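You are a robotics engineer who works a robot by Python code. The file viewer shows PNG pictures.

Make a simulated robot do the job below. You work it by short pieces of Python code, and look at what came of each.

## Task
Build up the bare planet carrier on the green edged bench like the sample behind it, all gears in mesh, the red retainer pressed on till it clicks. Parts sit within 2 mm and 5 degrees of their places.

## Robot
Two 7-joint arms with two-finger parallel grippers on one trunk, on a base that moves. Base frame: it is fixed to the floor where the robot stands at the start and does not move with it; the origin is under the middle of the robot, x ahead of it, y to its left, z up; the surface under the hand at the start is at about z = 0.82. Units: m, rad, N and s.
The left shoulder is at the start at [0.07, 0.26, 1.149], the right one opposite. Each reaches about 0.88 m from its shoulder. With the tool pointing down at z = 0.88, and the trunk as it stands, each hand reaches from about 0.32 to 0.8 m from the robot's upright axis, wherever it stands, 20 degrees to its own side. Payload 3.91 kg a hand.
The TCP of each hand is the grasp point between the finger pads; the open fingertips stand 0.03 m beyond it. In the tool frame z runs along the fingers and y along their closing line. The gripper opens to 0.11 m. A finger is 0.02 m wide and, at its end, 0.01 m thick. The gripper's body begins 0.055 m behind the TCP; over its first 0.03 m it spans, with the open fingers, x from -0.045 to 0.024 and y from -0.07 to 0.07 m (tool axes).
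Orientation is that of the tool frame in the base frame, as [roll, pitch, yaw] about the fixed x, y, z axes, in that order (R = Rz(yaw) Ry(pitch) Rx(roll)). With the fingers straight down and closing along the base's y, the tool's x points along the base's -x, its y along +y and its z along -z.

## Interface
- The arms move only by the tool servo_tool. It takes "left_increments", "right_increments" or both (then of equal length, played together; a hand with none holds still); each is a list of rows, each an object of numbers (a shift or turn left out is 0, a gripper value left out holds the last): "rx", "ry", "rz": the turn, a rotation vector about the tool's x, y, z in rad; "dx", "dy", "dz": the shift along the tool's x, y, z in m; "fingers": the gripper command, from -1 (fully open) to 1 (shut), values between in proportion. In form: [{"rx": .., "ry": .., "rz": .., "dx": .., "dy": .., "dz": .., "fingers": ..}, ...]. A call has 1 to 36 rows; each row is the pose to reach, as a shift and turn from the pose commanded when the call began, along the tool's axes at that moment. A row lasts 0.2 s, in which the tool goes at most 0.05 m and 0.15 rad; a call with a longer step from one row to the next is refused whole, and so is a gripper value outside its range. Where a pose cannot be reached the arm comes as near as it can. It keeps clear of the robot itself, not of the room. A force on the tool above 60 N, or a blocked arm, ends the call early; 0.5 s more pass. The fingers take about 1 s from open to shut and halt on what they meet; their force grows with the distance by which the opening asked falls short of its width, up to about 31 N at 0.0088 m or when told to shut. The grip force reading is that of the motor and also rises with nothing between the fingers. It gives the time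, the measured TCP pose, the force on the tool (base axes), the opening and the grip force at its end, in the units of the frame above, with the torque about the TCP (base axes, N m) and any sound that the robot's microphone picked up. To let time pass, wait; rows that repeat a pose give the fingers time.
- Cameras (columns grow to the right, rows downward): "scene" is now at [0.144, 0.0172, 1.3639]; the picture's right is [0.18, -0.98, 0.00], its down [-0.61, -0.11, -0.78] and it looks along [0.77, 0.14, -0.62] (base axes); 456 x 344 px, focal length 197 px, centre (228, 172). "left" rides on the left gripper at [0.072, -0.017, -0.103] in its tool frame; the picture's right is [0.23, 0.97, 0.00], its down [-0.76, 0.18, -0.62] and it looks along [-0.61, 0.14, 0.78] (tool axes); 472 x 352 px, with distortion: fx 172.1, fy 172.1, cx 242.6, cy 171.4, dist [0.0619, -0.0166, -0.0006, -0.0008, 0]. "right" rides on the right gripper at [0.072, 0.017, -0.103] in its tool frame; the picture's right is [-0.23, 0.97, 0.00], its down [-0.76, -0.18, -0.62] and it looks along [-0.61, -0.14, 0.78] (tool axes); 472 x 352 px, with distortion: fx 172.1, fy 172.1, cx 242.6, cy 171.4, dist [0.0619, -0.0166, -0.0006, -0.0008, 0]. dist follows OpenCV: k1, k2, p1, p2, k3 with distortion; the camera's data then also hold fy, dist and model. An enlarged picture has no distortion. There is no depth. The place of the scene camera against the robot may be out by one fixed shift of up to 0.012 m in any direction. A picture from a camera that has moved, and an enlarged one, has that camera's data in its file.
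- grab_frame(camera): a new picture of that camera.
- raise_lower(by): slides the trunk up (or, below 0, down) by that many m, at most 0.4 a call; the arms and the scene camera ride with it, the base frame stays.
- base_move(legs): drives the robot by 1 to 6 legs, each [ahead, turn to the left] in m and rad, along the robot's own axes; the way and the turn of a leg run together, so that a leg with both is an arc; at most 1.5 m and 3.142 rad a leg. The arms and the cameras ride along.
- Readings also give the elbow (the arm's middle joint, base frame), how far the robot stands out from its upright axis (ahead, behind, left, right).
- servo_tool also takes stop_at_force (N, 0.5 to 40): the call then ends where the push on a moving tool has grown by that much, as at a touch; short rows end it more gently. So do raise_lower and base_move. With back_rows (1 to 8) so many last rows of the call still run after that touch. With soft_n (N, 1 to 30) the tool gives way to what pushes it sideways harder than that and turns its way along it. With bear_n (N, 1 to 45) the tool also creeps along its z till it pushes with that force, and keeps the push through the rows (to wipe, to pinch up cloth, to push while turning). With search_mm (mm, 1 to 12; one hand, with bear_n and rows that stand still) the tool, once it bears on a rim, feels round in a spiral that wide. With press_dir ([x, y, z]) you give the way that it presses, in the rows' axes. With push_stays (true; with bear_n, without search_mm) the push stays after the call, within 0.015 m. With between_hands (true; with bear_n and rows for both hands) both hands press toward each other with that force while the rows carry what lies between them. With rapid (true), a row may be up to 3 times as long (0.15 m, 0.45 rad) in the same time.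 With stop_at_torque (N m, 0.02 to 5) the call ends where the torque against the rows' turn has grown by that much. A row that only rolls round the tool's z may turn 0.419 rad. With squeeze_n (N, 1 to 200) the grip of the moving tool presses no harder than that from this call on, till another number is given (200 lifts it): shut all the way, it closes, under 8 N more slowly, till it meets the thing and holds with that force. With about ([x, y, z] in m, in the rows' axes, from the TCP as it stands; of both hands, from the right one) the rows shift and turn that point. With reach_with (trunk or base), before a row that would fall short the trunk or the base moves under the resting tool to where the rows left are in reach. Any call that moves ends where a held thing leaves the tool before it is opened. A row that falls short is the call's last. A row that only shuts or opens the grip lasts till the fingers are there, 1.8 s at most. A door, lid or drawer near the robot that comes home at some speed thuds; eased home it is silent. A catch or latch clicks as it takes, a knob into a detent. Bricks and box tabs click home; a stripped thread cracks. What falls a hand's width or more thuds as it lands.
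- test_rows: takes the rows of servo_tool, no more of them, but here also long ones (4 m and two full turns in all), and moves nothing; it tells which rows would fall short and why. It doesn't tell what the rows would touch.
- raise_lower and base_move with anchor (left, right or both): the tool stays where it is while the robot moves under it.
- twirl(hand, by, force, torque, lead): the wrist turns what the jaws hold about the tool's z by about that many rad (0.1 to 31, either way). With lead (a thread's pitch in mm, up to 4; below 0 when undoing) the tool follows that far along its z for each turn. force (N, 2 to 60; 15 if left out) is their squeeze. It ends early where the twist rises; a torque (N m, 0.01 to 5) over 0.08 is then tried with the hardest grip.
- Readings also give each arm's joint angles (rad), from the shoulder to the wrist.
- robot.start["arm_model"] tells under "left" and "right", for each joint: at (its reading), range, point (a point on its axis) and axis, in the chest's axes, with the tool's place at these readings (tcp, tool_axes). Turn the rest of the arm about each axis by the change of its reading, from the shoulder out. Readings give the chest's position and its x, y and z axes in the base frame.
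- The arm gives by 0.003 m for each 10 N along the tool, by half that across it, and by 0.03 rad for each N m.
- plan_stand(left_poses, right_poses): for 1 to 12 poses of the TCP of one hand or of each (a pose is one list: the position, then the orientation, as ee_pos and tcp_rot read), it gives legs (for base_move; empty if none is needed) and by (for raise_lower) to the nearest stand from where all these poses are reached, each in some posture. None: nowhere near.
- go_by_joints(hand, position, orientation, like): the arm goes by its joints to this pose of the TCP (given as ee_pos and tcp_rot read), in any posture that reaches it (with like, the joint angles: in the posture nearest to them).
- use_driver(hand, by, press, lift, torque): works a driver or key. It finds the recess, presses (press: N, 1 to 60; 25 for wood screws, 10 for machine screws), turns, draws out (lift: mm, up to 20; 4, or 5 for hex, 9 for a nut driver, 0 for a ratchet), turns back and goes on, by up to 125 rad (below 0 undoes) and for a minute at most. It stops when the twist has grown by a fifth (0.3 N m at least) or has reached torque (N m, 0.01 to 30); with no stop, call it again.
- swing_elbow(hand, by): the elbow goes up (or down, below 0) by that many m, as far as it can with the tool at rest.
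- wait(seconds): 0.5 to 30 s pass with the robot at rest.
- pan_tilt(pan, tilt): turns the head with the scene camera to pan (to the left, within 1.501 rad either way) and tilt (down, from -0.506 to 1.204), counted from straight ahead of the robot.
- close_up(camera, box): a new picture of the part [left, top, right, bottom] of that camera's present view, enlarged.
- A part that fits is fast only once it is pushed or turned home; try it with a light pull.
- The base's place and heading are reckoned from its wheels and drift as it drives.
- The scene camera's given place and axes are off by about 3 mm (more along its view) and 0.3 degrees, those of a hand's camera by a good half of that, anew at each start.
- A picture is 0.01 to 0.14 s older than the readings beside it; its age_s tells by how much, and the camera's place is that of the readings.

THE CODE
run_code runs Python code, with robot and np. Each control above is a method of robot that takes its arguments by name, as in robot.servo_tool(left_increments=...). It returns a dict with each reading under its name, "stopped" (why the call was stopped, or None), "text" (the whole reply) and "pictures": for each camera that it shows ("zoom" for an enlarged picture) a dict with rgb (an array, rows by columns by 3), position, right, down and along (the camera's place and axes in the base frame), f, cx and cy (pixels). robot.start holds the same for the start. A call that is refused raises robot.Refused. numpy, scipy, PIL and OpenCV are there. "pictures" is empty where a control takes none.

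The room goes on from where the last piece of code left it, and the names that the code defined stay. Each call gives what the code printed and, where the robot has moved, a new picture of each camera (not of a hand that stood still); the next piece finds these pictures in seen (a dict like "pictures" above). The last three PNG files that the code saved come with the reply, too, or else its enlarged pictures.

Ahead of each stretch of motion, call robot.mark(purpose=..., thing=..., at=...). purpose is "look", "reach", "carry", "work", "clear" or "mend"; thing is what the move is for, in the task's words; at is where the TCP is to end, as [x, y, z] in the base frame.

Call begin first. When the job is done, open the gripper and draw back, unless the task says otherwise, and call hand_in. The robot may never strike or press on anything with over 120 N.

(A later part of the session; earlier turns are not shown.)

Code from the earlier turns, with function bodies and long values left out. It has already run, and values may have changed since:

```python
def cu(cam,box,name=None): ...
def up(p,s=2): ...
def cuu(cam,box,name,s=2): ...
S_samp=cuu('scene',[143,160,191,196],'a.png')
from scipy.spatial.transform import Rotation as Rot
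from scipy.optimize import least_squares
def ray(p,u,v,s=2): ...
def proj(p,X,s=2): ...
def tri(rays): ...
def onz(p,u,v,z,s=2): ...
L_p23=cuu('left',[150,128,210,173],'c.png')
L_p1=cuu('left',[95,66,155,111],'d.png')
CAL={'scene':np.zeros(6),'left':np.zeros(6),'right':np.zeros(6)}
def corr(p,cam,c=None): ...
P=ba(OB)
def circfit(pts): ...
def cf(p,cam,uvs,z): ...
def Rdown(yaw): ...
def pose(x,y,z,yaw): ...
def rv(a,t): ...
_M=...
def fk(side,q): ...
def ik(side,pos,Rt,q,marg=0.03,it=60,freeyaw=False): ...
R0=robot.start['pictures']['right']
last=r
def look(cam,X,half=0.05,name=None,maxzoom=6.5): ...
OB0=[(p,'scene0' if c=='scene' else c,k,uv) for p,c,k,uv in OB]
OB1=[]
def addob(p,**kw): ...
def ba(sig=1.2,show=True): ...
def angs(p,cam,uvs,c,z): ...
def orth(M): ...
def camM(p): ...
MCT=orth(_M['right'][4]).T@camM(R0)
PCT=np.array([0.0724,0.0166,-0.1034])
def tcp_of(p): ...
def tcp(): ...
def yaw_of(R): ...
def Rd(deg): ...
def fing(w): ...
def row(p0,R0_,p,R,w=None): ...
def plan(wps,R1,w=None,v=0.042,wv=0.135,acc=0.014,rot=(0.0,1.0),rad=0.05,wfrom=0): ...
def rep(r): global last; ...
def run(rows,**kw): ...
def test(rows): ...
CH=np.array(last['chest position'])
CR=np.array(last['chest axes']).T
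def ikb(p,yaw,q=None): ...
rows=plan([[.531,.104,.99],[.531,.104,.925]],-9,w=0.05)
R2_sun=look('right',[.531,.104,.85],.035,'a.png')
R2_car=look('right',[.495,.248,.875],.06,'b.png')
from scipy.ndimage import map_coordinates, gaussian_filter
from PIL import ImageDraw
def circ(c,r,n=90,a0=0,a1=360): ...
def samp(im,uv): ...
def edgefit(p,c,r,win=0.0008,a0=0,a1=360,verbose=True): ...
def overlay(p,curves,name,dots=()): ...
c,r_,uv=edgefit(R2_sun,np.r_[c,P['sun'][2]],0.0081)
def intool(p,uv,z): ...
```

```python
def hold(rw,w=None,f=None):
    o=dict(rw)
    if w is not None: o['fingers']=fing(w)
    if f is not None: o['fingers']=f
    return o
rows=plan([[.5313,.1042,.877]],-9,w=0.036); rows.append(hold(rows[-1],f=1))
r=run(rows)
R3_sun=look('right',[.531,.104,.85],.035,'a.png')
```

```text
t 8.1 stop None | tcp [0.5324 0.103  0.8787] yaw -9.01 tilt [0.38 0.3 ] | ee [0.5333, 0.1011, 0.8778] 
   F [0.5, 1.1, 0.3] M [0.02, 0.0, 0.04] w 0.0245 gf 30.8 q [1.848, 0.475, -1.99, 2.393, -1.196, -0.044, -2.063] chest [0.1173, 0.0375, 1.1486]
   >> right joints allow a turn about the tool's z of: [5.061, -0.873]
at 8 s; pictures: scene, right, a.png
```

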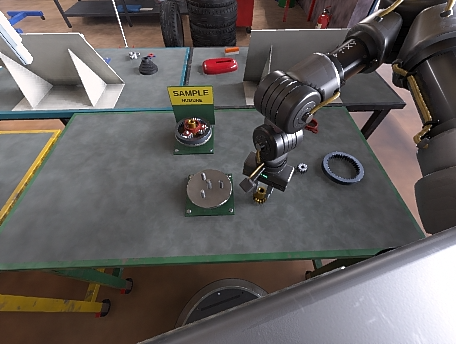

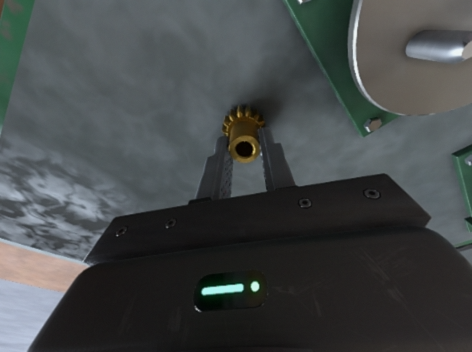

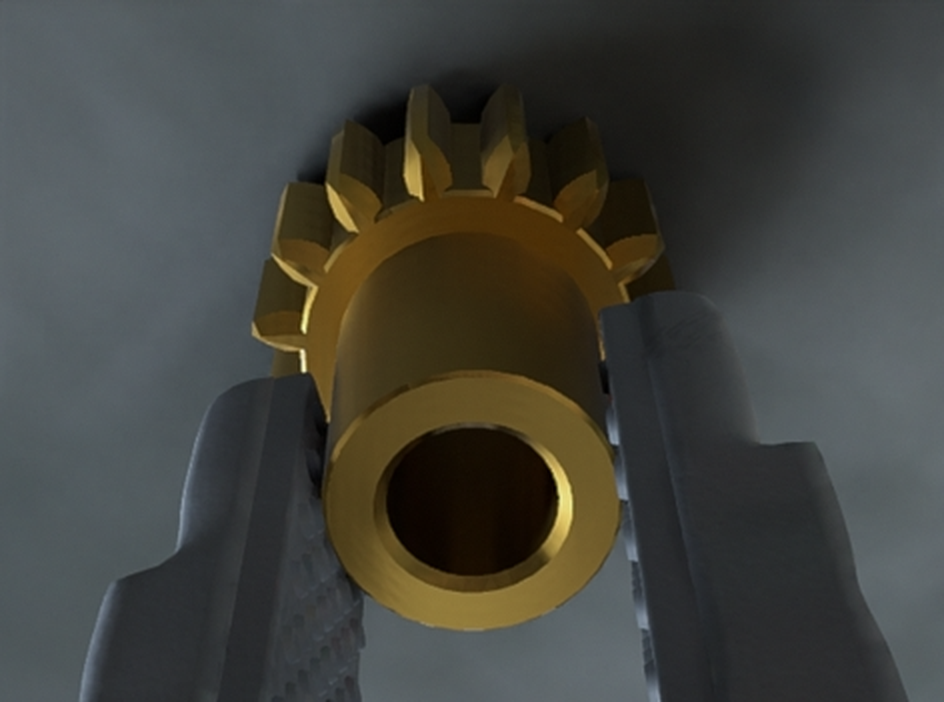

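```python
c,r_=cf(R3_sun,'right',[(324,497),(621,500),(475,631),(470,370)],P['sun'][2])
c,r_,uv=edgefit(R3_sun,np.r_[c,P['sun'][2]],0.0081)
t,R=tcp_of(R3_sun); top_t=R.T@(c-t); print('top in tool',top_t)
angs(R3_sun,'right',[(252,330),(278,258),(334,200),(413,172),(519,170),(604,192),(661,245)],c,0.837)
CMD=[np.array([.5314,.1025,.8774]),Rot.from_rotvec(np.radians([0.35,-0.14,0])).as_matrix()@Rd(-9)]
print(np.degrees(CMD[1][:2,2]))
_tcp=tcp
def plan(wps,R1,w=None,v=0.042,wv=0.135,acc=0.014,rot=(0.0,1.0),rad=0.05,wfrom=0,frm='cmd'):
    p0,Ra=CMD if frm=='cmd' else tcp(); W=[p0]+[np.array(x,float) for x in wps]
    if np.isscalar(R1): R1=Rd(R1)
    pts=[W[0]]
    for i in range(1,len(W)-1):
        a,b,c=W[i-1],W[i],W[i+1]; la,lc=np.linalg.norm(a-b),np.linalg.norm(c-b)
        A=b+(a-b)/la*min(rad,la*(0.7 if i==1 else .5)); C=b+(c-b)/lc*min(rad,lc*(0.7 if i==len(W)-2 else .5))
        for t in np.linspace(0,1,20): pts.append((1-t)**2*A+2*t*(1-t)*b+t*t*C)
    pts.append(W[-1]); pts=np.array(pts); s=np.r_[0,np.cumsum(np.linalg.norm(np.diff(pts,axis=0),axis=1))]; L=max(s[-1],1e-6)
    dr=Rot.from_matrix(Ra.T@R1).as_rotvec()
    for n in range(2,37):
        k=np.arange(n)+.5; nr=max(1.,min(n/2,v/acc)); sp=np.minimum(1,np.minimum(k,n-k)/nr); u=np.cumsum(sp)/sp.sum()
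        ur=np.clip((u-rot[0])/(rot[1]-rot[0]),0,1)
        st=np.diff(np.r_[0,u])*L
        if st.max()<=v and np.abs(np.diff(st)).max()<=acc*1.05 and st[0]<=acc*.7 and np.diff(np.r_[0,ur]).max()*np.linalg.norm(dr)<=wv: break
    rows=[]
    for i in range(n):
        p=np.array([np.interp(u[i]*L,s,pts[:,j]) for j in range(3)])
        rows.append(row(p0,Ra,p,Ra@Rot.from_rotvec(dr*ur[i]).as_matrix(),w if i>=wfrom else None))
    return rows
def run(rows,**kw):
    r=robot.servo_tool(right_increments=rows,**kw); rep(r); e=rows[-1]
    if r['stopped'] or any(k in kw for k in ('bear_n','soft_n','about')):
        CMD[0],CMD[1]=tcp(); print('   (CMD reset)')
    else:
        CMD[0]=CMD[0]+CMD[1]@np.array([e.get(k,0) for k in('dx','dy','dz')]); CMD[1]=CMD[1]@Rot.from_rotvec([e.get(k,0) for k in('rx','ry','rz')]).as_matrix()
        print('   err mm',np.round((tcp()[0]-CMD[0])*1000,1))
    return r
robot.mark(purpose='carry',thing='sun gear',at=[.4954,.2482,.921])
tg=np.r_[P['c'][:2]-(Rd(-9)@top_t)[:2],0.961]
r=run(plan([[.5314,.1025,.972],[tg[0],tg[1],.975],tg],-9))
R4_car=look('right',[.495,.248,.89],.06,'a.png')
S4=look('scene',[.495,.248,.90],.05,'b.png')
```

```text
[0.5318 0.1033] 12.53 [-0.2 -0.2  0.1  0.2]
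circle [0.532  0.1032 0.8658] r 8.31 n 110 med 0.03 uv [473.  510.8]
top in tool [0.0005 0.0001 0.0129]
[-119.1 -140.9 -163.3 -186.3 -216.2 -239.7 -260.8] [21.  20.3 19.7 18.6 18.6 20.1 20.9] step [ -24.1288 -117.0925]
[0.14 0.35]
t 10.4 stop None | tcp [0.494  0.2484 0.9619] yaw -9.05 tilt [ 0.18 -0.02] | ee [0.4951, 0.2477, 0.9635] 
   F [-0.8, 0.1, -2.4] M [0.0, -0.04, 0.04] w 0.0245 gf 31.0 q [2.012, 0.134, -1.862, 2.009, -1.18, 0.298, -2.051] chest [0.1174, 0.0373, 1.1484]
   >> right joints allow a turn about the tool's z of: [5.061, -0.873]
   err mm [-1.8  0.3  0.9]
at 10 s; pictures: scene, right, a.png, b.png
```

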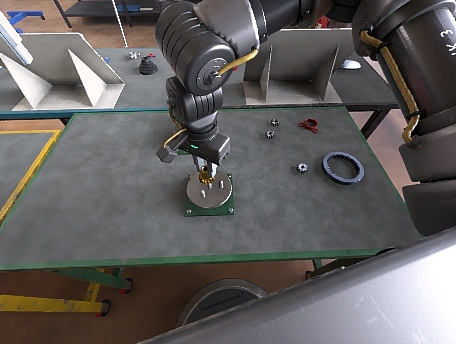

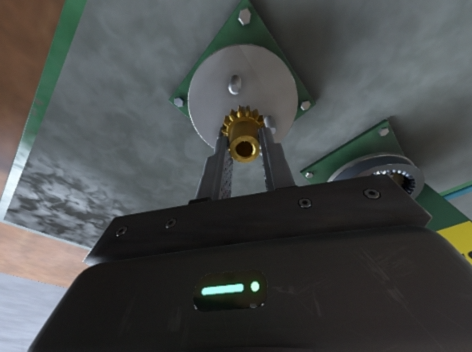

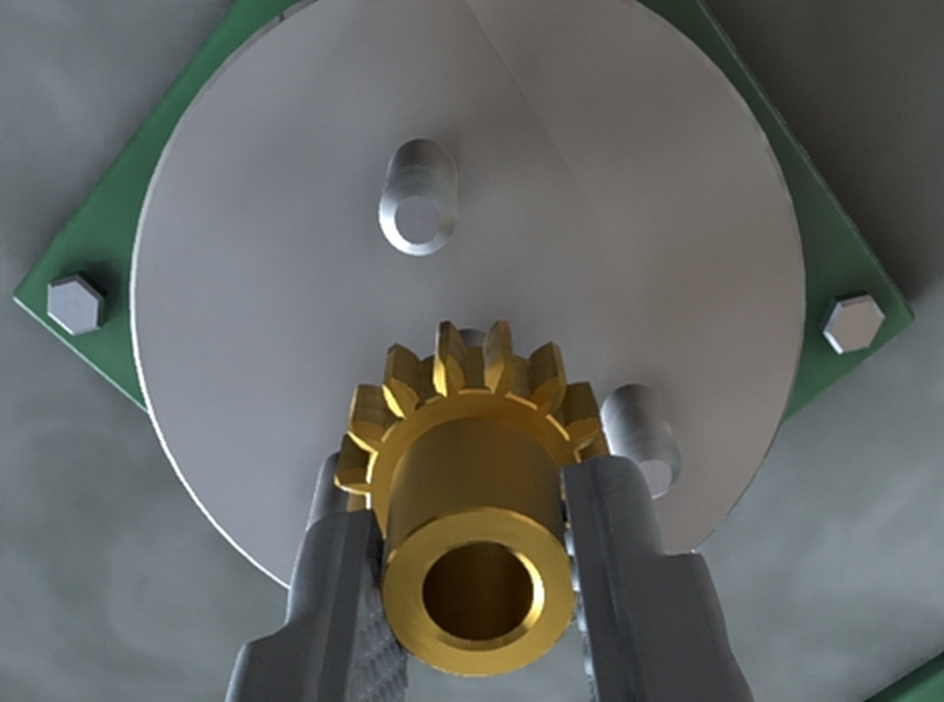

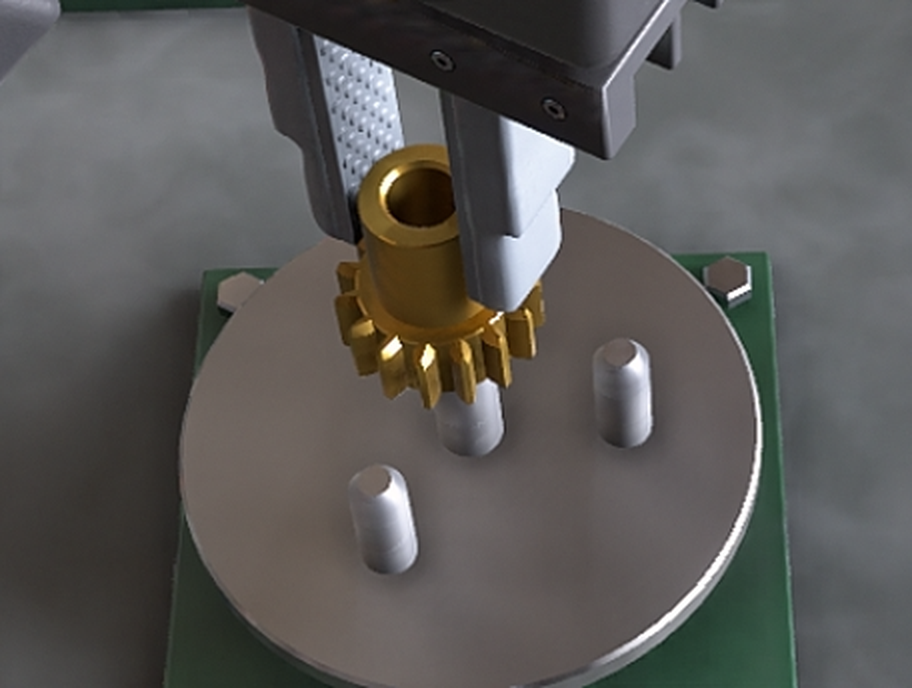

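```python
t,R=tcp_of(R4_car)
c,r_,uv=edgefit(R4_car,t+R@top_t,0.0083); print(R.T@(c-t))
c2,r2,uv2=edgefit(S4,c,0.0083,a0=0,a1=230)
P['held1']=c
addob(R4_car,near=(418,219),bNR=(74,305),held1=tuple(uv)); addob(S4,held1=tuple(uv2))
print(onz(corr(R4_car,'right'),418,219,P['near'][2]),P['near'])
ba()
for z in (0.863,0.865,0.867):
    edgefit(R4_car,np.r_[P['c'][:2],z],0.0637,a0=50,a1=150); edgefit(S4,np.r_[P['c'][:2],z],0.0637,a0=-60,a1=110)
overlay(R4_car,[circ(np.r_[P['c'][:2],.865],.0637)]+[circ(np.r_[P[k][:2],.865],.006) for k in ('near','far','right')]+[circ(np.r_[P['c'][:2],.865],.007),circ(c-[0,0,.044],.0208)],'a.png')
```

```text
circle [0.4936 0.2486 0.949 ] r 8.28 n 88 med 0.05 uv [478.9 598.2]
[0.0004 0.0001 0.0129]
circle [0.494  0.2501 0.949 ] r 7.29 n 118 med 0.09 uv [424.1 197.3]
[0.4613 0.2522 0.8909] [0.462  0.2535 0.8909]
scene0 [-3.52 -5.73 -1.44 -0.   -4.57 -1.08] [0.92 1.34 1.   1.61 1.4  1.26]
scene [-5.45 -6.97 -2.39  0.18 -4.64 -1.53] [0.96 1.13 1.18 1.63 1.55 1.23]
left [ 0.56 -2.67  1.02  1.75  1.03 -1.45] [0.73 0.9  1.05 1.55 1.52 1.16]
right [-0.72  1.72 -1.69 -2.97 -0.63 -0.32] [0.54 0.79 0.94 1.22 1.02 0.99]
odo [ 0.0014 -0.0005 -0.0132]
bFR [0.5707 0.2149 0.834 ] [0.5 0.5 1.3]
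bNR [0.4607 0.1716 0.8347] [0.4 0.4 1.3]
c [0.4941 0.2482 0.898 ] [0.4 0.5 1.3]
far [0.5152 0.2747 0.893 ] [0.4 0.5 1.3]
held1 [0.4921 0.2497 0.9515] [0.5 0.5 1.3]
near [0.4607 0.2532 0.8929] [0.4 0.4 1.2]
p1 [0.6761 0.0005 0.8401] [0.6 0.5 1.4]
p2 [0.7962 0.1323 0.84  ] [0.9 0.6 1.5]
p3 [0.8705 0.1266 0.8398] [1.2 0.6 1.6]
right [0.5068 0.2171 0.8922] [0.4 0.4 1.2]
sa [0.6529 0.3927 0.8926] [0.8 0.7 1.5]
sb [0.6987 0.3566 0.8927] [0.8 0.7 1.5]
ssun [0.6862 0.3878 0.91  ] [0.8 0.8 1.5]
sun [0.5303 0.1049 0.8677] [0.4 0.4 1.3]
res [-0.4 -0.  -0.2  0.2  0.   0.   0.2 -0.2  0.1  0.1  0.7  0.5  0.1  0.2  0.1 -0.7 -0.3 -0.2  0.3  0.5 -0.2  0.3  0.  -0.8 -0.8  0.5  0.  -0.7 -0.2
  0.2 -0.7 -0.1  0.2 -0.2  0.8  0.5 -2.  -0.9  1.2 -0.1 -0.5  0.8  1.4  0.3  0.7  0.7  0.   0.  -0.   0.1]
circle [0.494 0.247 0.863] r 64.09 n 92 med 0.05 uv [465.5 365.5]
circle [0.4932 0.2481 0.863 ] r 64.32 n 91 med 0.16 uv [471.4 434.5]
circle [0.4936 0.2464 0.865 ] r 64.38 n 80 med 0.06 uv [461.7 368.6]
circle [0.4932 0.2479 0.865 ] r 63.61 n 88 med 0.11 uv [471.3 429.9]
circle [0.4947 0.244  0.867 ] r 66.87 n 70 med 0.11 uv [452.1 382.2]
circle [0.4951 0.2486 0.867 ] r 62.76 n 64 med 0.18 uv [471.2 417.4]
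at 10 s; pictures: a.png
```

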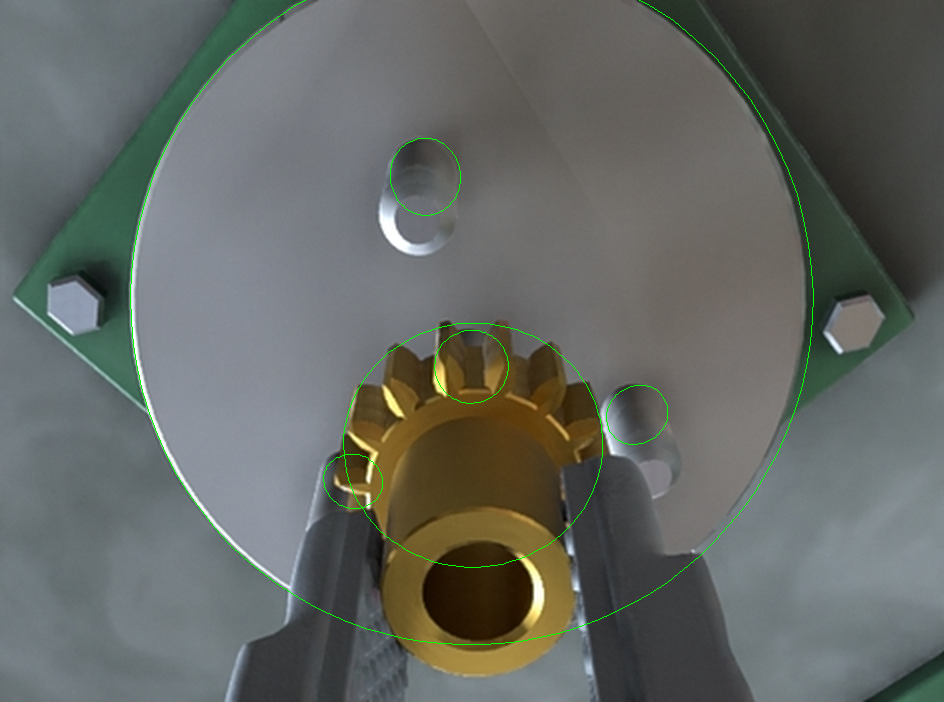

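```python
def down(dxy,dz,R1=None,first=0.006,step=0.005,w=None):
    p0,Ra=CMD; R1=Ra if R1 is None else R1
    rows=[row(p0,Ra,p0+np.r_[dxy,-first],R1,w)]
    n=int(np.ceil((dz-first)/step))
    for i in range(1,n+1): rows.append(row(p0,Ra,p0+np.r_[dxy,-first-(dz-first)*i/n],R1,w))
    return rows
r=run(down([.0008,-.0018],0.042,first=0.004),stop_at_force=8)
R5=look('right',[.495,.248,.88],.05,'a.png')
S5=look('scene',[.495,.248,.89],.05,'b.png')
```

```text
t 12.6 stop None | tcp [0.497  0.2458 0.9195] yaw -9.04 tilt [0.18 0.2 ] | ee [0.4973, 0.2454, 0.9208] 
   F [0.0, 2.1, -1.1] M [0.05, 0.02, -0.06] w 0.0245 gf 31.3 q [1.927, 0.127, -1.909, 2.011, -1.161, 0.195, -2.056] chest [0.1172, 0.0379, 1.1483]
   >> right joints allow a turn about the tool's z of: [5.061, -0.873]
   err mm [ 0.4 -0.5  0.5]
at 13 s; pictures: scene, right, a.png, b.png
```

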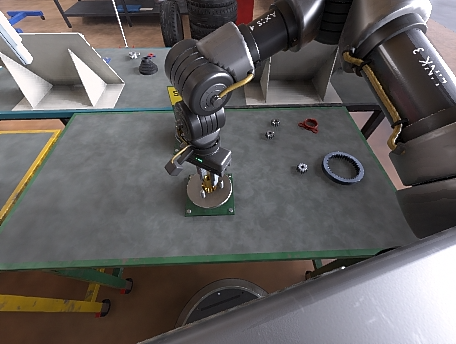

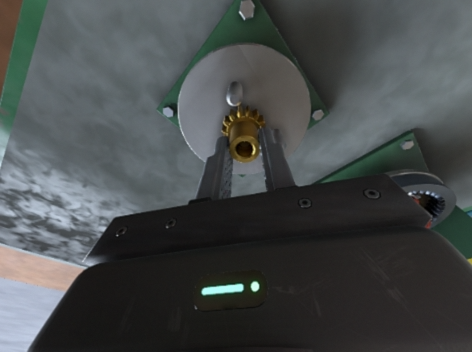

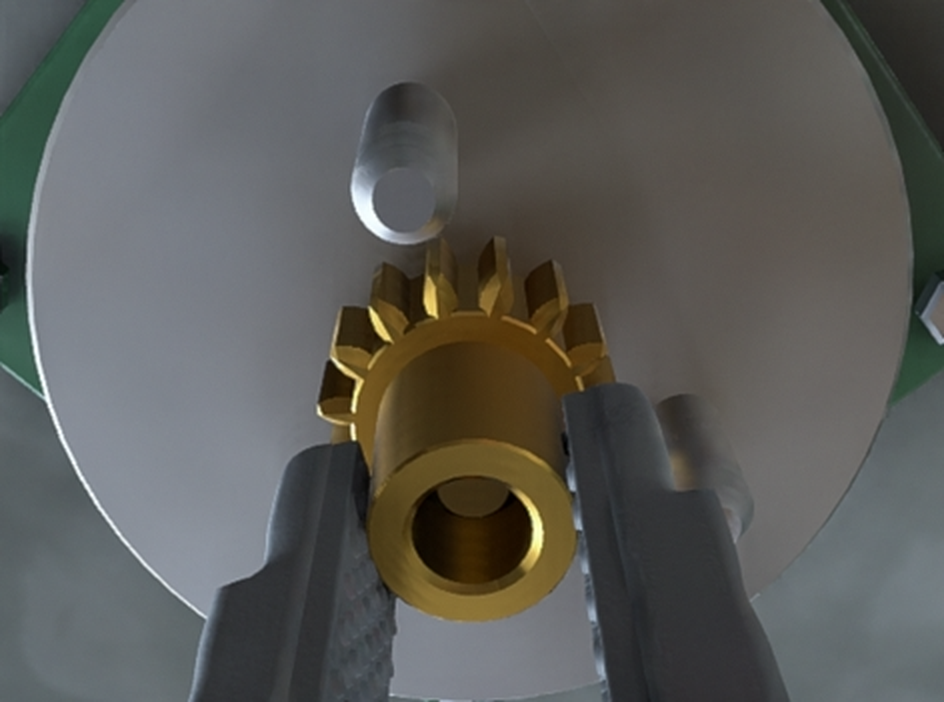

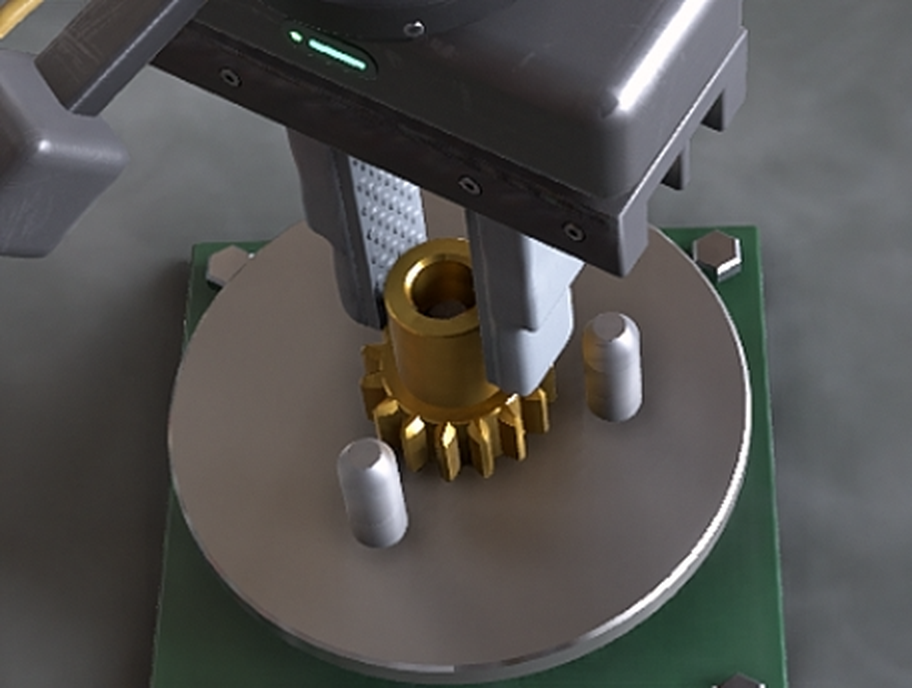

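```python
def zat(p,uv,xy):
    o,d=ray(corr(p,p['cam']),*uv); k=(np.array(xy[:2])-o[:2])@d[:2]/(d[:2]@d[:2]); return o+k*d
c2,r2,uv2=edgefit(S5,onz(corr(S5,'scene'),445,287,.909),0.0073,win=.0005,a0=0,a1=230)
print(zat(S5,uv2,P['c']),P['ssun'][2],P['near'][2])
S_samp['cam']='scene0'
c3,r3,uv3=edgefit(S_samp,P['ssun']-[0,0,.001],0.0073,win=.0005); print(zat(S_samp,uv3,P['ssun']))
c,r_,uv=edgefit(R5,onz(corr(R5,'right'),473,538,.910),0.0083); print(onz(corr(R5,'right'),404,200,P['near'][2])-c,P['near']-P['c'])
S1_p1=look('scene',P['p1'],.02,'a.png',maxzoom=10)
```

```text
circle [0.494  0.2476 0.909 ] r 7.28 n 104 med 0.08 uv [445.9 289.5]
[0.4944 0.2479 0.9084] 0.9099569211419007 0.8928892603250488
circle [0.6863 0.3875 0.909 ] r 7.26 n 66 med 0.18 uv [327.9 168.2]
[0.6864 0.3875 0.9089]
circle [0.4945 0.2473 0.91  ] r 8.09 n 113 med 0.05 uv [472.8 537.7]
[-0.033   0.0053 -0.0171] [-0.0334  0.005  -0.0051]
at 13 s; pictures: a.png
```

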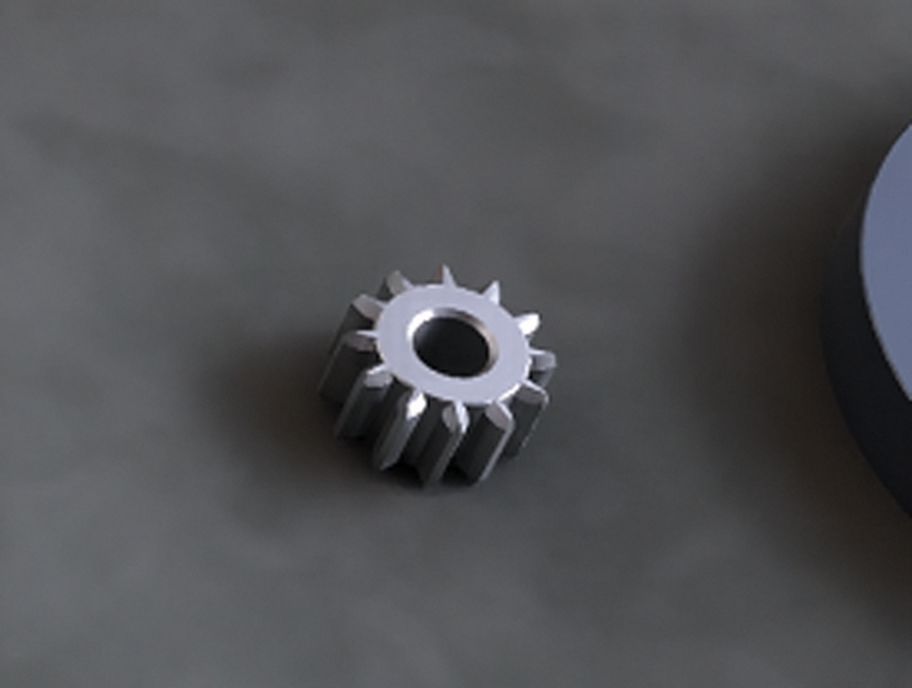

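```python
addob(R5,near=(404,200),sunc=(472.8,537.7)); P['sunc']=np.r_[P['c'][:2],.909]
def ba(sig=1.2):
    ALL=[(o,0) for o in OB0]+[(o,1) for o in OB1 if o[2]!='held1']
    names=sorted({o[2] for o,_ in ALL})
    X0=[P[n] if n in P else tri([ray(corr(p,c),*uv) for (p,c,k,uv),_ in ALL if k==n])[0] for n in names]
    pri=np.array(([.007]*3+[.004]*3)*2+([.0012,.0012,.002]+[.002]*3)*2+[.005,.005,.01])
    key=lambda p:tuple(np.round(p['position'],3))
    views=sorted({key(o[0]) for o,_ in ALL if o[1] in('left','right')})
    cams=['scene0','scene','left','right']; N=27+6*len(views)
    def f(x):
        r=[x[:27]/pri,(x[:6]-x[6:12])/np.array([.004]*3+[.001]*3),x[27:N]/np.tile([.0005]*3+[.0012]*3,len(views))]
        G=lambda k:x[N+3*names.index(k):N+3+3*names.index(k)]
        def it(p,uv,z):
            o,d=ray(corr(p,'right',x[18:24]),*uv); t,R=tcp_of(p); o=R.T@(o-t); d=R.T@d; return o+d*(z-o[2])/d[2]
        r.append([it(R3_sun,(473,510.8),.0125)[1]/.0002])
        r.append((G('sunc')-G('c'))[:2]/.0003); r.append([(G('sunc')[2]-G('ssun')[2])/.0005])
        r.append((G('c')-(G('near')+G('far')+G('right'))/3)[:2]/.0001); r.append(np.array([G(k)[2]-G('near')[2] for k in('far','right')])/.0001)
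        f.n=sum(len(a) for a in r)
        Rz=rv([0,0,1],x[26]); t=np.r_[x[24:26],0]; cache={}
        for (p,c,k,uv),new in ALL:
            i=cams.index(c); X=G(k)
            if not new: X=Rz@X+t
            if id(p) not in cache:
                cc=x[6*i:6*i+6]
                if i>1: j=27+6*views.index(key(p)); cc=cc+x[j:j+6]
                cache[id(p)]=corr(p,c,cc)
            r.append((proj(cache[id(p)],X)[0]-uv)/sig)
        return np.concatenate(r)
    s=least_squares(f,np.concatenate([CAL[c] for c in cams]+[np.zeros(N-24)]+X0),x_scale=1e-3)
    sd=np.sqrt(np.diag(np.linalg.inv(s.jac.T@s.jac)))
    for i,c in enumerate(cams): CAL[c]=s.x[6*i:6*i+6]; print(c,np.round(CAL[c]*1000,2),np.round(sd[6*i:6*i+6]*1000,2))
    for j,v in enumerate(views): print(np.array(v),np.round(s.x[27+6*j:33+6*j]*1000,1))
    for j,n in enumerate(names): P[n]=s.x[N+3*j:N+3+3*j]; print(n,P[n],np.round(sd[N+3*j:N+3+3*j]*1000,1))
    print('res',np.round(s.fun[f.n+2*len(OB0):],1))
ba()
def phase(p,uvs,c,z,Z):
    q=corr(p,p['cam']); d=np.array([onz(q,*uv,z) for uv in uvs])[:,:2]-c[:2]; a=np.arctan2(d[:,1],d[:,0])
    ph=np.degrees(np.angle(np.exp(1j*Z*a).sum()))/Z; pt=360/Z
    print('phase %.1f'%ph,np.round((np.degrees(a)-ph+pt/2)%pt-pt/2,1),np.round(np.linalg.norm(d,axis=1)*1000,1)); return ph
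def ctr(p,uv,z): return onz(corr(p,p['cam']),*uv,z)
zt=P['p1'][2]
phase(S1_p1,[(357,297),(391,272),(445,264),(498,281),(538,314),(555,352),(343,333)],ctr(S1_p1,(453,342),zt),zt-.001,12)
L_p1['cam']=L_p23['cam']='left'
phase(L_p1,[(325,305),(350,262),(398,250),(536,370),(549,421),(522,458),(473,470),(414,452),(363,411),(331,357)],ctr(L_p1,(435,363),zt),zt-.001,12)
phase(L_p23,[(373,247),(384,279),(422,305),(468,315),(508,302),(531,271),(528,238),(467,174),(426,166),(386,179)],ctr(L_p23,(447,241),zt),zt-.001,12)
phase(L_p23,[(336,541),(361,572),(398,591),(441,594),(477,582),(494,553),(463,488),(426,473),(388,470),(352,483)],ctr(L_p23,(412,535),zt),zt-.001,12)
```

```text
scene0 [-3.19 -5.86 -1.88 -0.63 -3.23 -0.32] [1.01 1.35 1.27 1.61 1.52 1.43]
scene [-5.15 -6.7  -2.97 -0.56 -3.34 -0.53] [1.   1.24 1.34 1.65 1.63 1.47]
left [ 0.12 -1.97  1.47  1.52 -0.36 -0.48] [0.91 0.98 1.27 1.64 1.62 1.46]
right [-1.31  1.57 -1.73 -2.25 -1.78  0.84] [0.33 0.84 1.16 1.38 1.26 1.32]
[ 0.306 -0.059  1.273] [ 0.1  0.1  0.2 -0.7 -0.4 -0.1]
[0.398 0.172 1.271] [-0.1  0.  -0.2  0.1  0.3 -0.4]
[0.425 0.276 1.065] [ 0.4  0.3  0.2 -0.6  0.5  0. ]
[0.428 0.273 1.023] [ 0.4 -0.4 -0.2  0.4  0.3 -0. ]
[0.462 0.134 1.015] [-0.6  0.2 -0.1  0.  -1.1  0.8]
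[0.501 0.251 1.311] [ 0.  -0.3  0.1  0.5 -0.1 -0.2]
bFR [0.5709 0.2139 0.833 ] [0.9 0.4 1.5]
bNR [0.4608 0.1707 0.8334] [0.8 0.5 1.5]
c [0.4944 0.2474 0.8969] [0.8 0.4 1.4]
far [0.5155 0.2739 0.8918] [0.8 0.4 1.4]
near [0.4609 0.2526 0.8918] [0.8 0.4 1.4]
p1 [ 0.6762 -0.0012  0.8392] [1.  0.7 1.6]
p2 [0.7968 0.1306 0.8389] [1.3 0.6 1.7]
p3 [0.8712 0.1248 0.8386] [1.5 0.7 1.8]
right [0.5068 0.216  0.8918] [0.8 0.4 1.4]
sa [0.6536 0.3919 0.8915] [1.  0.7 1.5]
sb [0.6994 0.3555 0.8916] [1.1 0.7 1.5]
ssun [0.687  0.3869 0.9089] [1.1 0.7 1.5]
sun [0.5302 0.1035 0.8667] [0.8 0.5 1.5]
sunc [0.4943 0.2472 0.9089] [0.8 0.4 1.4]
res [-0.5 -0.1 -0.3  0.1 -0.  -0.3  0.3 -0.   0.1  0.1  0.6  0.4  0.2  0.4  0.2 -0.3 -0.3 -0.5  0.3  0.4 -0.2  0.3  0.4 -0.2 -1.  -0.1  0.3 -0.4 -0.3
  0.3 -0.7 -0.   0.4 -0.1  0.9  0.2 -0.5 -0.5  0.8  0.7 -0.7  1.   0.1 -0.   0.2  0.4 -0.2 -0.2  0.4 -0. ]
phase 11.7 [ 0.3  0.8 -1.6 -1.1  0.   3.  -1.2] [16.6 16.6 17.1 17.1 17.  16.7 17.3]
phase 10.2 [ 3.   1.1  1.3 -1.9  0.5 -0.  -1.3 -2.2 -1.   0.7] [16.7 16.6 16.3 15.2 16.9 16.6 16.7 16.9 17.1 16.9]
phase -14.4 [ 4.6 -1.  -2.6 -2.6 -1.5  1.2 -2.1  1.8  0.2  2.6] [15.5 17.5 17.4 17.4 16.8 16.4 15.7 15.7 15.9 15.9]
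phase -8.9 [-0.4 -0.7 -2.3 -0.7  0.9  3.2  3.  -0.3 -2.5 -0. ] [17.2 17.3 17.1 16.5 16.9 16.9 17.4 16.5 16.1 16.1]
at 13 s; pictures: none, as the robot has not moved
```

```python
robot.mark(purpose='clear',thing='sun gear',at=list(CMD[0]))
r=run([{'fingers':fing(0.05)}])
x,y=P['p1'][:2]
robot.mark(purpose='reach',thing='first planet gear',at=[x,y,.856])
rows=plan([np.r_[CMD[0][:2],.975],[x,y,.955],[x,y,.882]],-33.7,rot=(.1,.95))
r=run(rows)
R6=look('right',P['p1'],.03,'a.png')
S6=look('scene',[.495,.248,.885],.04,'b.png',maxzoom=9)
```

```text
t 13.4 stop None | tcp [0.4955 0.2464 0.9193] yaw -9.01 tilt [-0.28  0.03] | ee [0.497, 0.2452, 0.9204] 
   F [0.9, 0.9, 0.2] M [0.01, -0.01, -0.01] w 0.0502 gf 0.1 q [1.925, 0.129, -1.909, 2.007, -1.159, 0.202, -2.061] chest [0.1172, 0.0378, 1.1483]
   >> right_mean force: [0.22, 0.64, -0.32]
   >> right joints allow a turn about the tool's z of: [5.061, -0.873]
   err mm [-1.1  0.1  0.3]
t 16.4 stop None | tcp [ 0.6749 -0.0017  0.8807] yaw -33.67 tilt [0.05 0.06] | ee [0.6778, -0.0016, 0.8809] 
   F [0.5, 0.0, 1.2] M [0.0, 0.0, -0.01] w 0.0502 gf 0.0 q [1.983, 0.922, -2.189, 2.152, -1.203, 0.052, -2.327] chest [0.1177, 0.0372, 1.148]
   >> right joints allow a turn about the tool's z of: [5.236, -0.698]
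   err mm [-1.2 -0.4 -1.3]
at 16 s; pictures: scene, right, a.png, b.png
```

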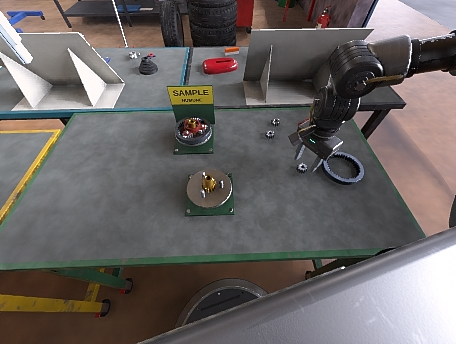

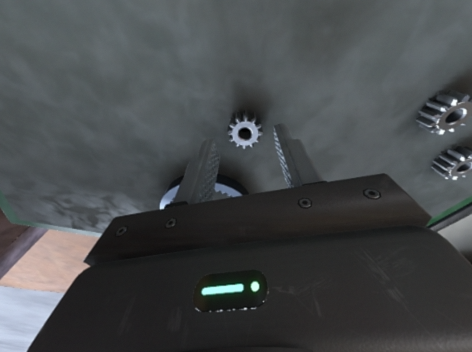

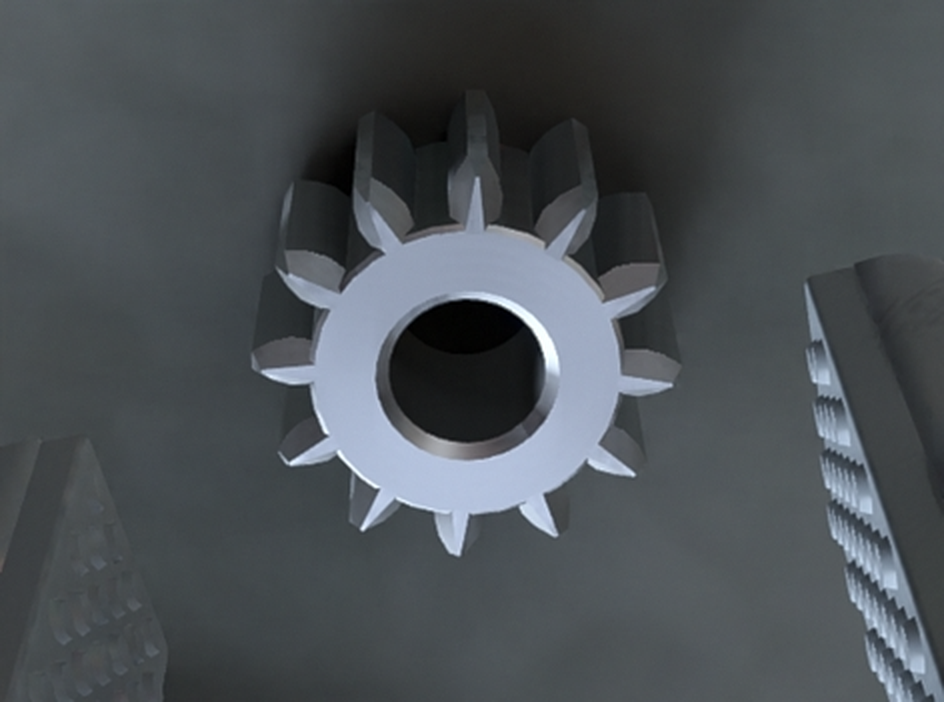

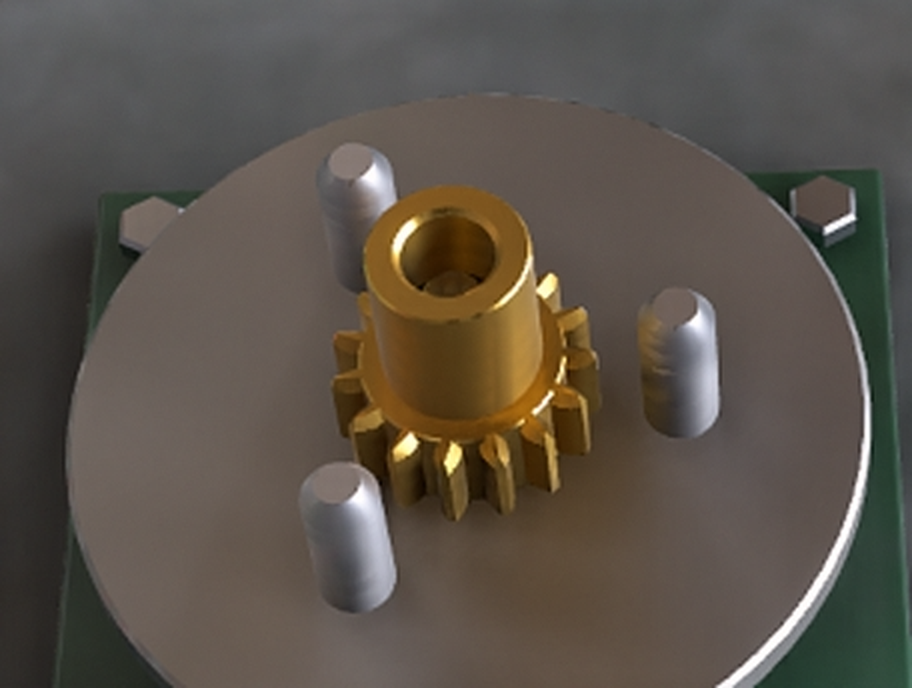

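```python
zt=P['p1'][2]
c,r_,uv=edgefit(R6,ctr(R6,(467,381),zt),0.0072)
ph=phase(R6,[(478,176),(587,208),(657,286),(673,383),(635,474),(556,534),(458,552),(364,528),(290,462),(259,371),(287,273),(366,201)],c,zt,12)
cs=np.r_[P['c'][:2],.88]
phs=phase(S6,[(553,273),(586,312),(597,355),(333,340),(333,385),(363,433),(402,461),(452,474),(502,466),(549,445),(583,407)],cs,.8785,15)
for k in('near','right','far'): d=P[k]-P['c']; print(k,np.degrees(np.arctan2(d[1],d[0])),np.hypot(*d[:2]))
yw=(ph+15)%30-60; print(yw)
if np.linalg.norm(c-P['p1'])<.003 and abs(yw+33.7)<5:
    g=(c+P['p1'])/2+[.0005,0,0]
    rows=plan([[g[0],g[1],.856]],yw,w=0.044); rows.append(hold(rows[-1],f=1))
    r=run(rows)
    R7=look('right',P['p1'],.03,'a.png')
```

```text
circle [ 0.6749 -0.001   0.8392] r 6.87 n 110 med 0.08 uv [466.4 382.7]
phase 11.0 [-0.3  0.2  1.2  2.   1.6  0.9 -0.  -0.4 -1.6 -1.4 -1.5 -0.7] [16.5 16.6 16.4 16.1 15.8 15.5 15.3 15.4 15.7 16.2 16.3 16.4]
phase 3.7 [-0.2 -1.5 -0.1 -0.8 -1.5  3.8  3.3  2.4  0.  -1.9 -2.7] [21.2 21.  21.1 20.8 20.4 19.7 20.  20.6 20.5 21.  21.1]
near 171.29845109420438 0.03381905241378505
right -68.43831404515291 0.03376968353106735
far 51.40470980889921 0.03384055934342906
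-34.02602454584649
t 18.3 stop None | tcp [ 0.677  -0.0016  0.8553] yaw -34.17 tilt [ 0.05 -0.03] | ee [0.6777, -0.0011, 0.8558] 
   F [0.0, -0.5, -0.7] M [0.01, 0.02, 0.02] w 0.032 gf 31.0 q [1.913, 0.915, -2.196, 2.126, -1.168, -0.002, -2.335] chest [0.1179, 0.037, 1.1479]
   >> right joints allow a turn about the tool's z of: [5.236, -0.698]
   err mm [ 1.  -0.5 -0.7]
at 18 s; pictures: scene, right, a.png
```

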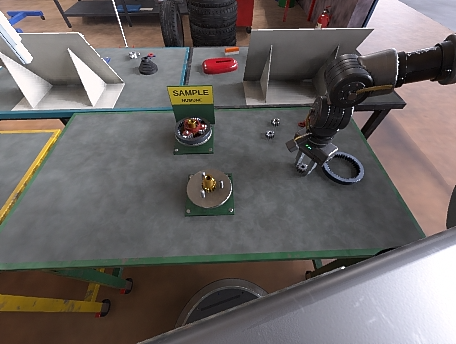

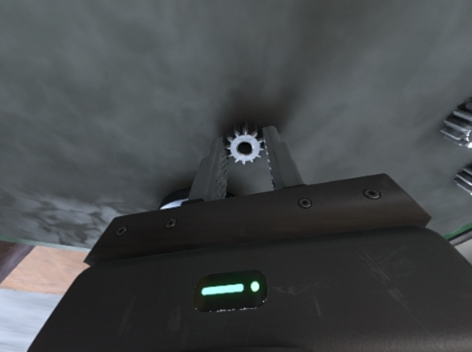

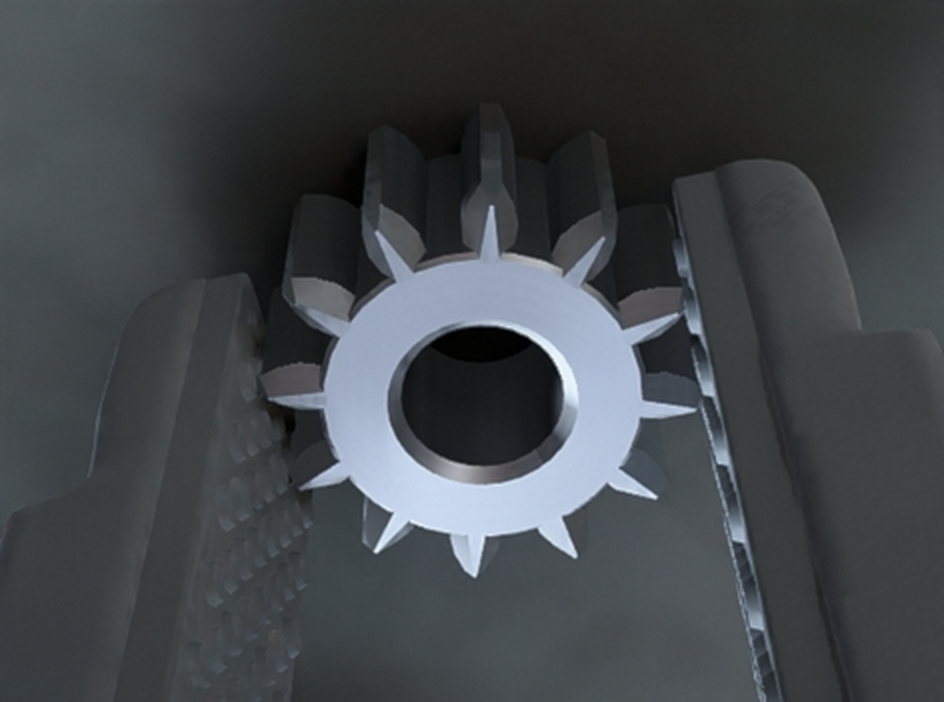

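```python
def gear(p,uvs,z,Z=12):
    q=corr(p,p['cam']); X=np.array([onz(q,*uv,z) for uv in uvs]); c,r,e=circfit(X)
    a=np.arctan2(*(X[:,:2]-c).T[::-1]); ph=np.angle(np.exp(1j*Z*a).sum())/Z; k=np.round((a-ph)*Z/2/np.pi)
    u=np.exp(2j*np.pi*k/Z); s=np.linalg.lstsq(np.c_[np.ones(len(u)),u],X[:,0]+1j*X[:,1],rcond=None)[0]
    c=np.array([s[0].real,s[0].imag,z]); ph=np.degrees(np.angle(s[1]))
    print('gear',c,'r %.2f phase %.2f'%(abs(s[1])*1000,ph),'res %.2f'%(abs(s[0]+s[1]*u-X[:,0]-1j*X[:,1]).max()*1000)); return c,ph
ap7=[(491,205),(605,236),(679,314),(696,409),(657,497),(577,557),(475,576),(375,552),(300,488),(269,399),(296,304),(376,230)]
c,ph=gear(R7,ap7,zt); t,R=tcp_of(R7); top_t=R.T@(c-t); ph_t=(ph-yaw_of(R))%30; print(top_t,ph_t)
yw=-8.7+(15-ph_t)
tg=np.r_[P['near'][:2]-(Rd(yw)@top_t)[:2],.932]
robot.mark(purpose='carry',thing='first planet gear',at=[tg[0],tg[1],.897])
r=run(plan([np.r_[CMD[0][:2],.96],np.r_[tg[:2],.982],tg],yw,rot=(.08,.9)))
R8=look('right',P['near'],.05,'a.png')
S8=look('scene',[.485,.25,.895],.04,'b.png',maxzoom=8)
```

```text
gear [ 0.6767 -0.0012  0.8392] r 16.12 phase 10.90 res 0.11
[0.0005 0.0002 0.0161] 15.066094819566374
t 21.5 stop None | tcp [0.4611 0.253  0.9315] yaw -8.62 tilt [0.15 0.19] | ee [0.4624, 0.2514, 0.9321] 
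   F [0.0, -0.4, -0.7] M [0.01, 0.01, -0.03] w 0.032 gf 30.7 q [1.974, 0.058, -1.89, 2.049, -1.126, 0.222, -1.95] chest [0.1175, 0.0373, 1.1483]
   >> right joints allow a turn about the tool's z of: [4.887, -1.047]
   err mm [-0.4  0.7 -0.5]
at 22 s; pictures: scene, right, a.png, b.png
```

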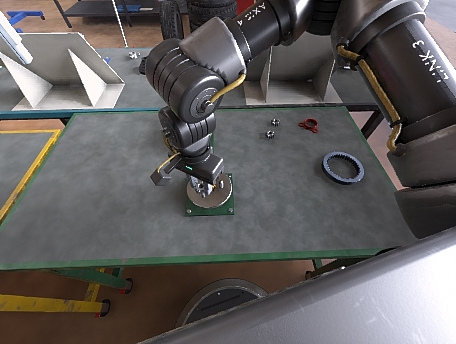

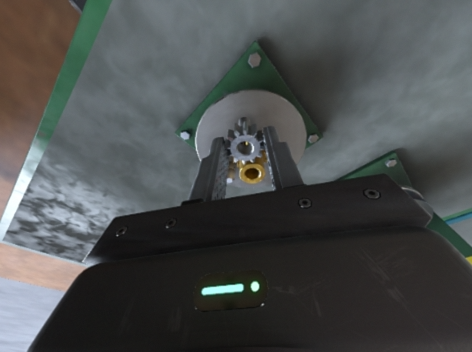

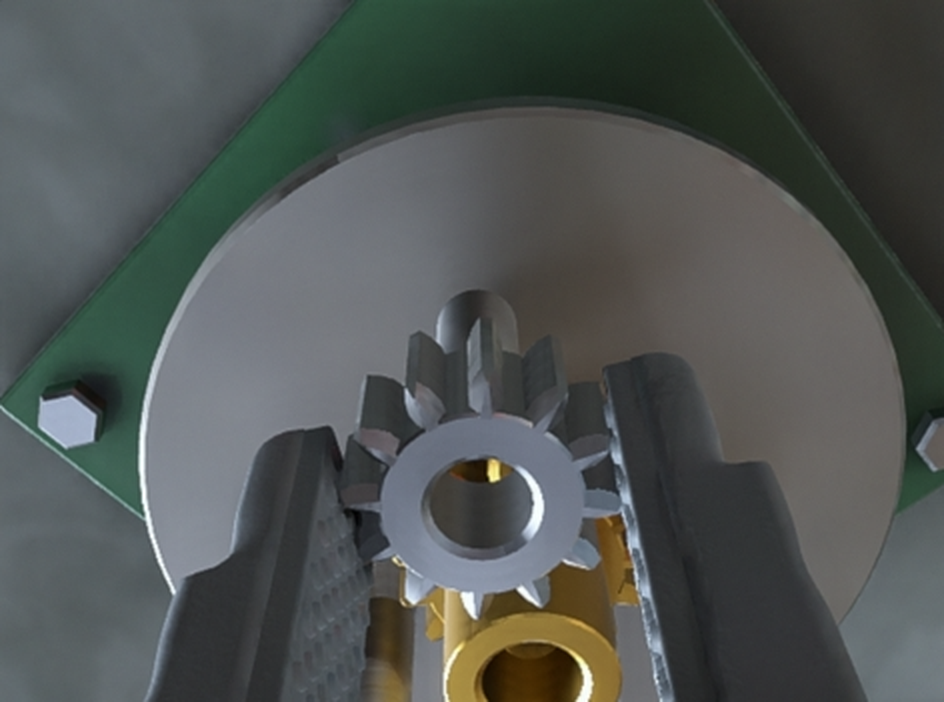

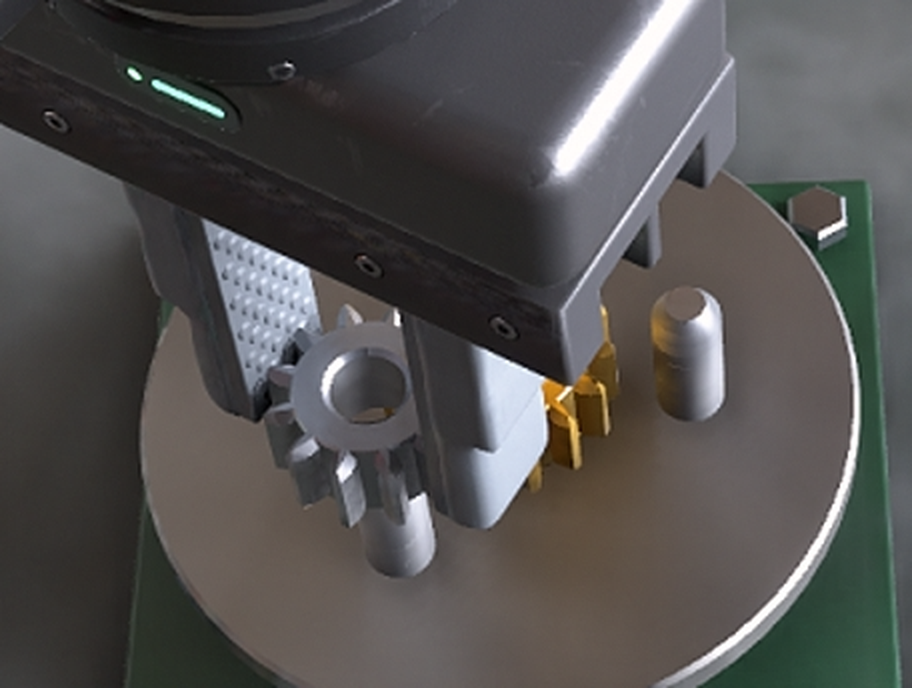

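```python
t,R=tcp_of(R8)
c,r_,uv=edgefit(R8,t+R@top_t,0.0072); print('in tool',R.T@(c-t),'pin-planet',(P['near']-c)[:2]*1000)
print('bolt seen - model',(ctr(R8,(68,421),P['bNR'][2])-P['bNR'])*1000)
Rs=look('right',P['sunc'],.02)
cs_,_,_=edgefit(Rs,P['sunc'],0.0081); print('sun seen - model',(cs_-P['sunc'])*1000)
c2,_,_=edgefit(S8,ctr(S8,(369,386),c[2]),0.0072,win=.0005,a0=0,a1=230); print('scene: pin-planet',(P['near']-c2)[:2]*1000)
d=((P['near']+cs_-P['sunc']-c)[:2]+(P['near']-c2)[:2])/2; print(d)
if np.linalg.norm(d)<.002:
    r=run(down(d*.7,0.037,first=0.004),stop_at_force=6)
    R9=look('right',P['near'],.04,'a.png')
    S9=look('scene',[.485,.25,.885],.04,'b.png',maxzoom=8)
```

```text
circle [0.4607 0.2533 0.9154] r 7.20 n 105 med 0.05 uv [482.2 509.7]
in tool [0.0004 0.0002 0.0161] pin-planet [ 0.1908 -0.7385]
bolt seen - model [-0.2277  0.7286  0.    ]
circle [0.4938 0.248  0.9089] r 8.12 n 115 med 0.08 uv [476.6 355.3]
sun seen - model [-0.4479  0.8028  0.    ]
circle [0.4612 0.2524 0.9154] r 7.27 n 112 med 0.10 uv [367.1 385.6]
scene: pin-planet [-0.2373  0.1656]
[-0.0002  0.0001]
t 24.0 stop stopped in row 8 (right hand): the force on the tool changed by as much as was asked; the commanded pose now lies on the row's line, as far along as the tool got | tcp [0.4607 0.2528 0.8966] yaw -8.64 tilt [0.1  0.19] | ee [0.4629, 0.2507, 0.897] 
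   F [0.6, -0.7, 1.2] M [-0.04, 0.04, -0.01] w 0.032 gf 31.2 q [1.901, 0.038, -1.934, 2.033, -1.115, 0.143, -1.962] chest [0.1175, 0.0371, 1.1483]
   >> right joints allow a turn about the tool's z of: [4.887, -1.047]
   >> stopped in row 8 (right hand): the force on the tool changed by as much as was asked; the commanded pose now lies on the row's line, as far along as the tool got
   (CMD reset)
at 24 s; pictures: scene, right, a.png, b.png
```

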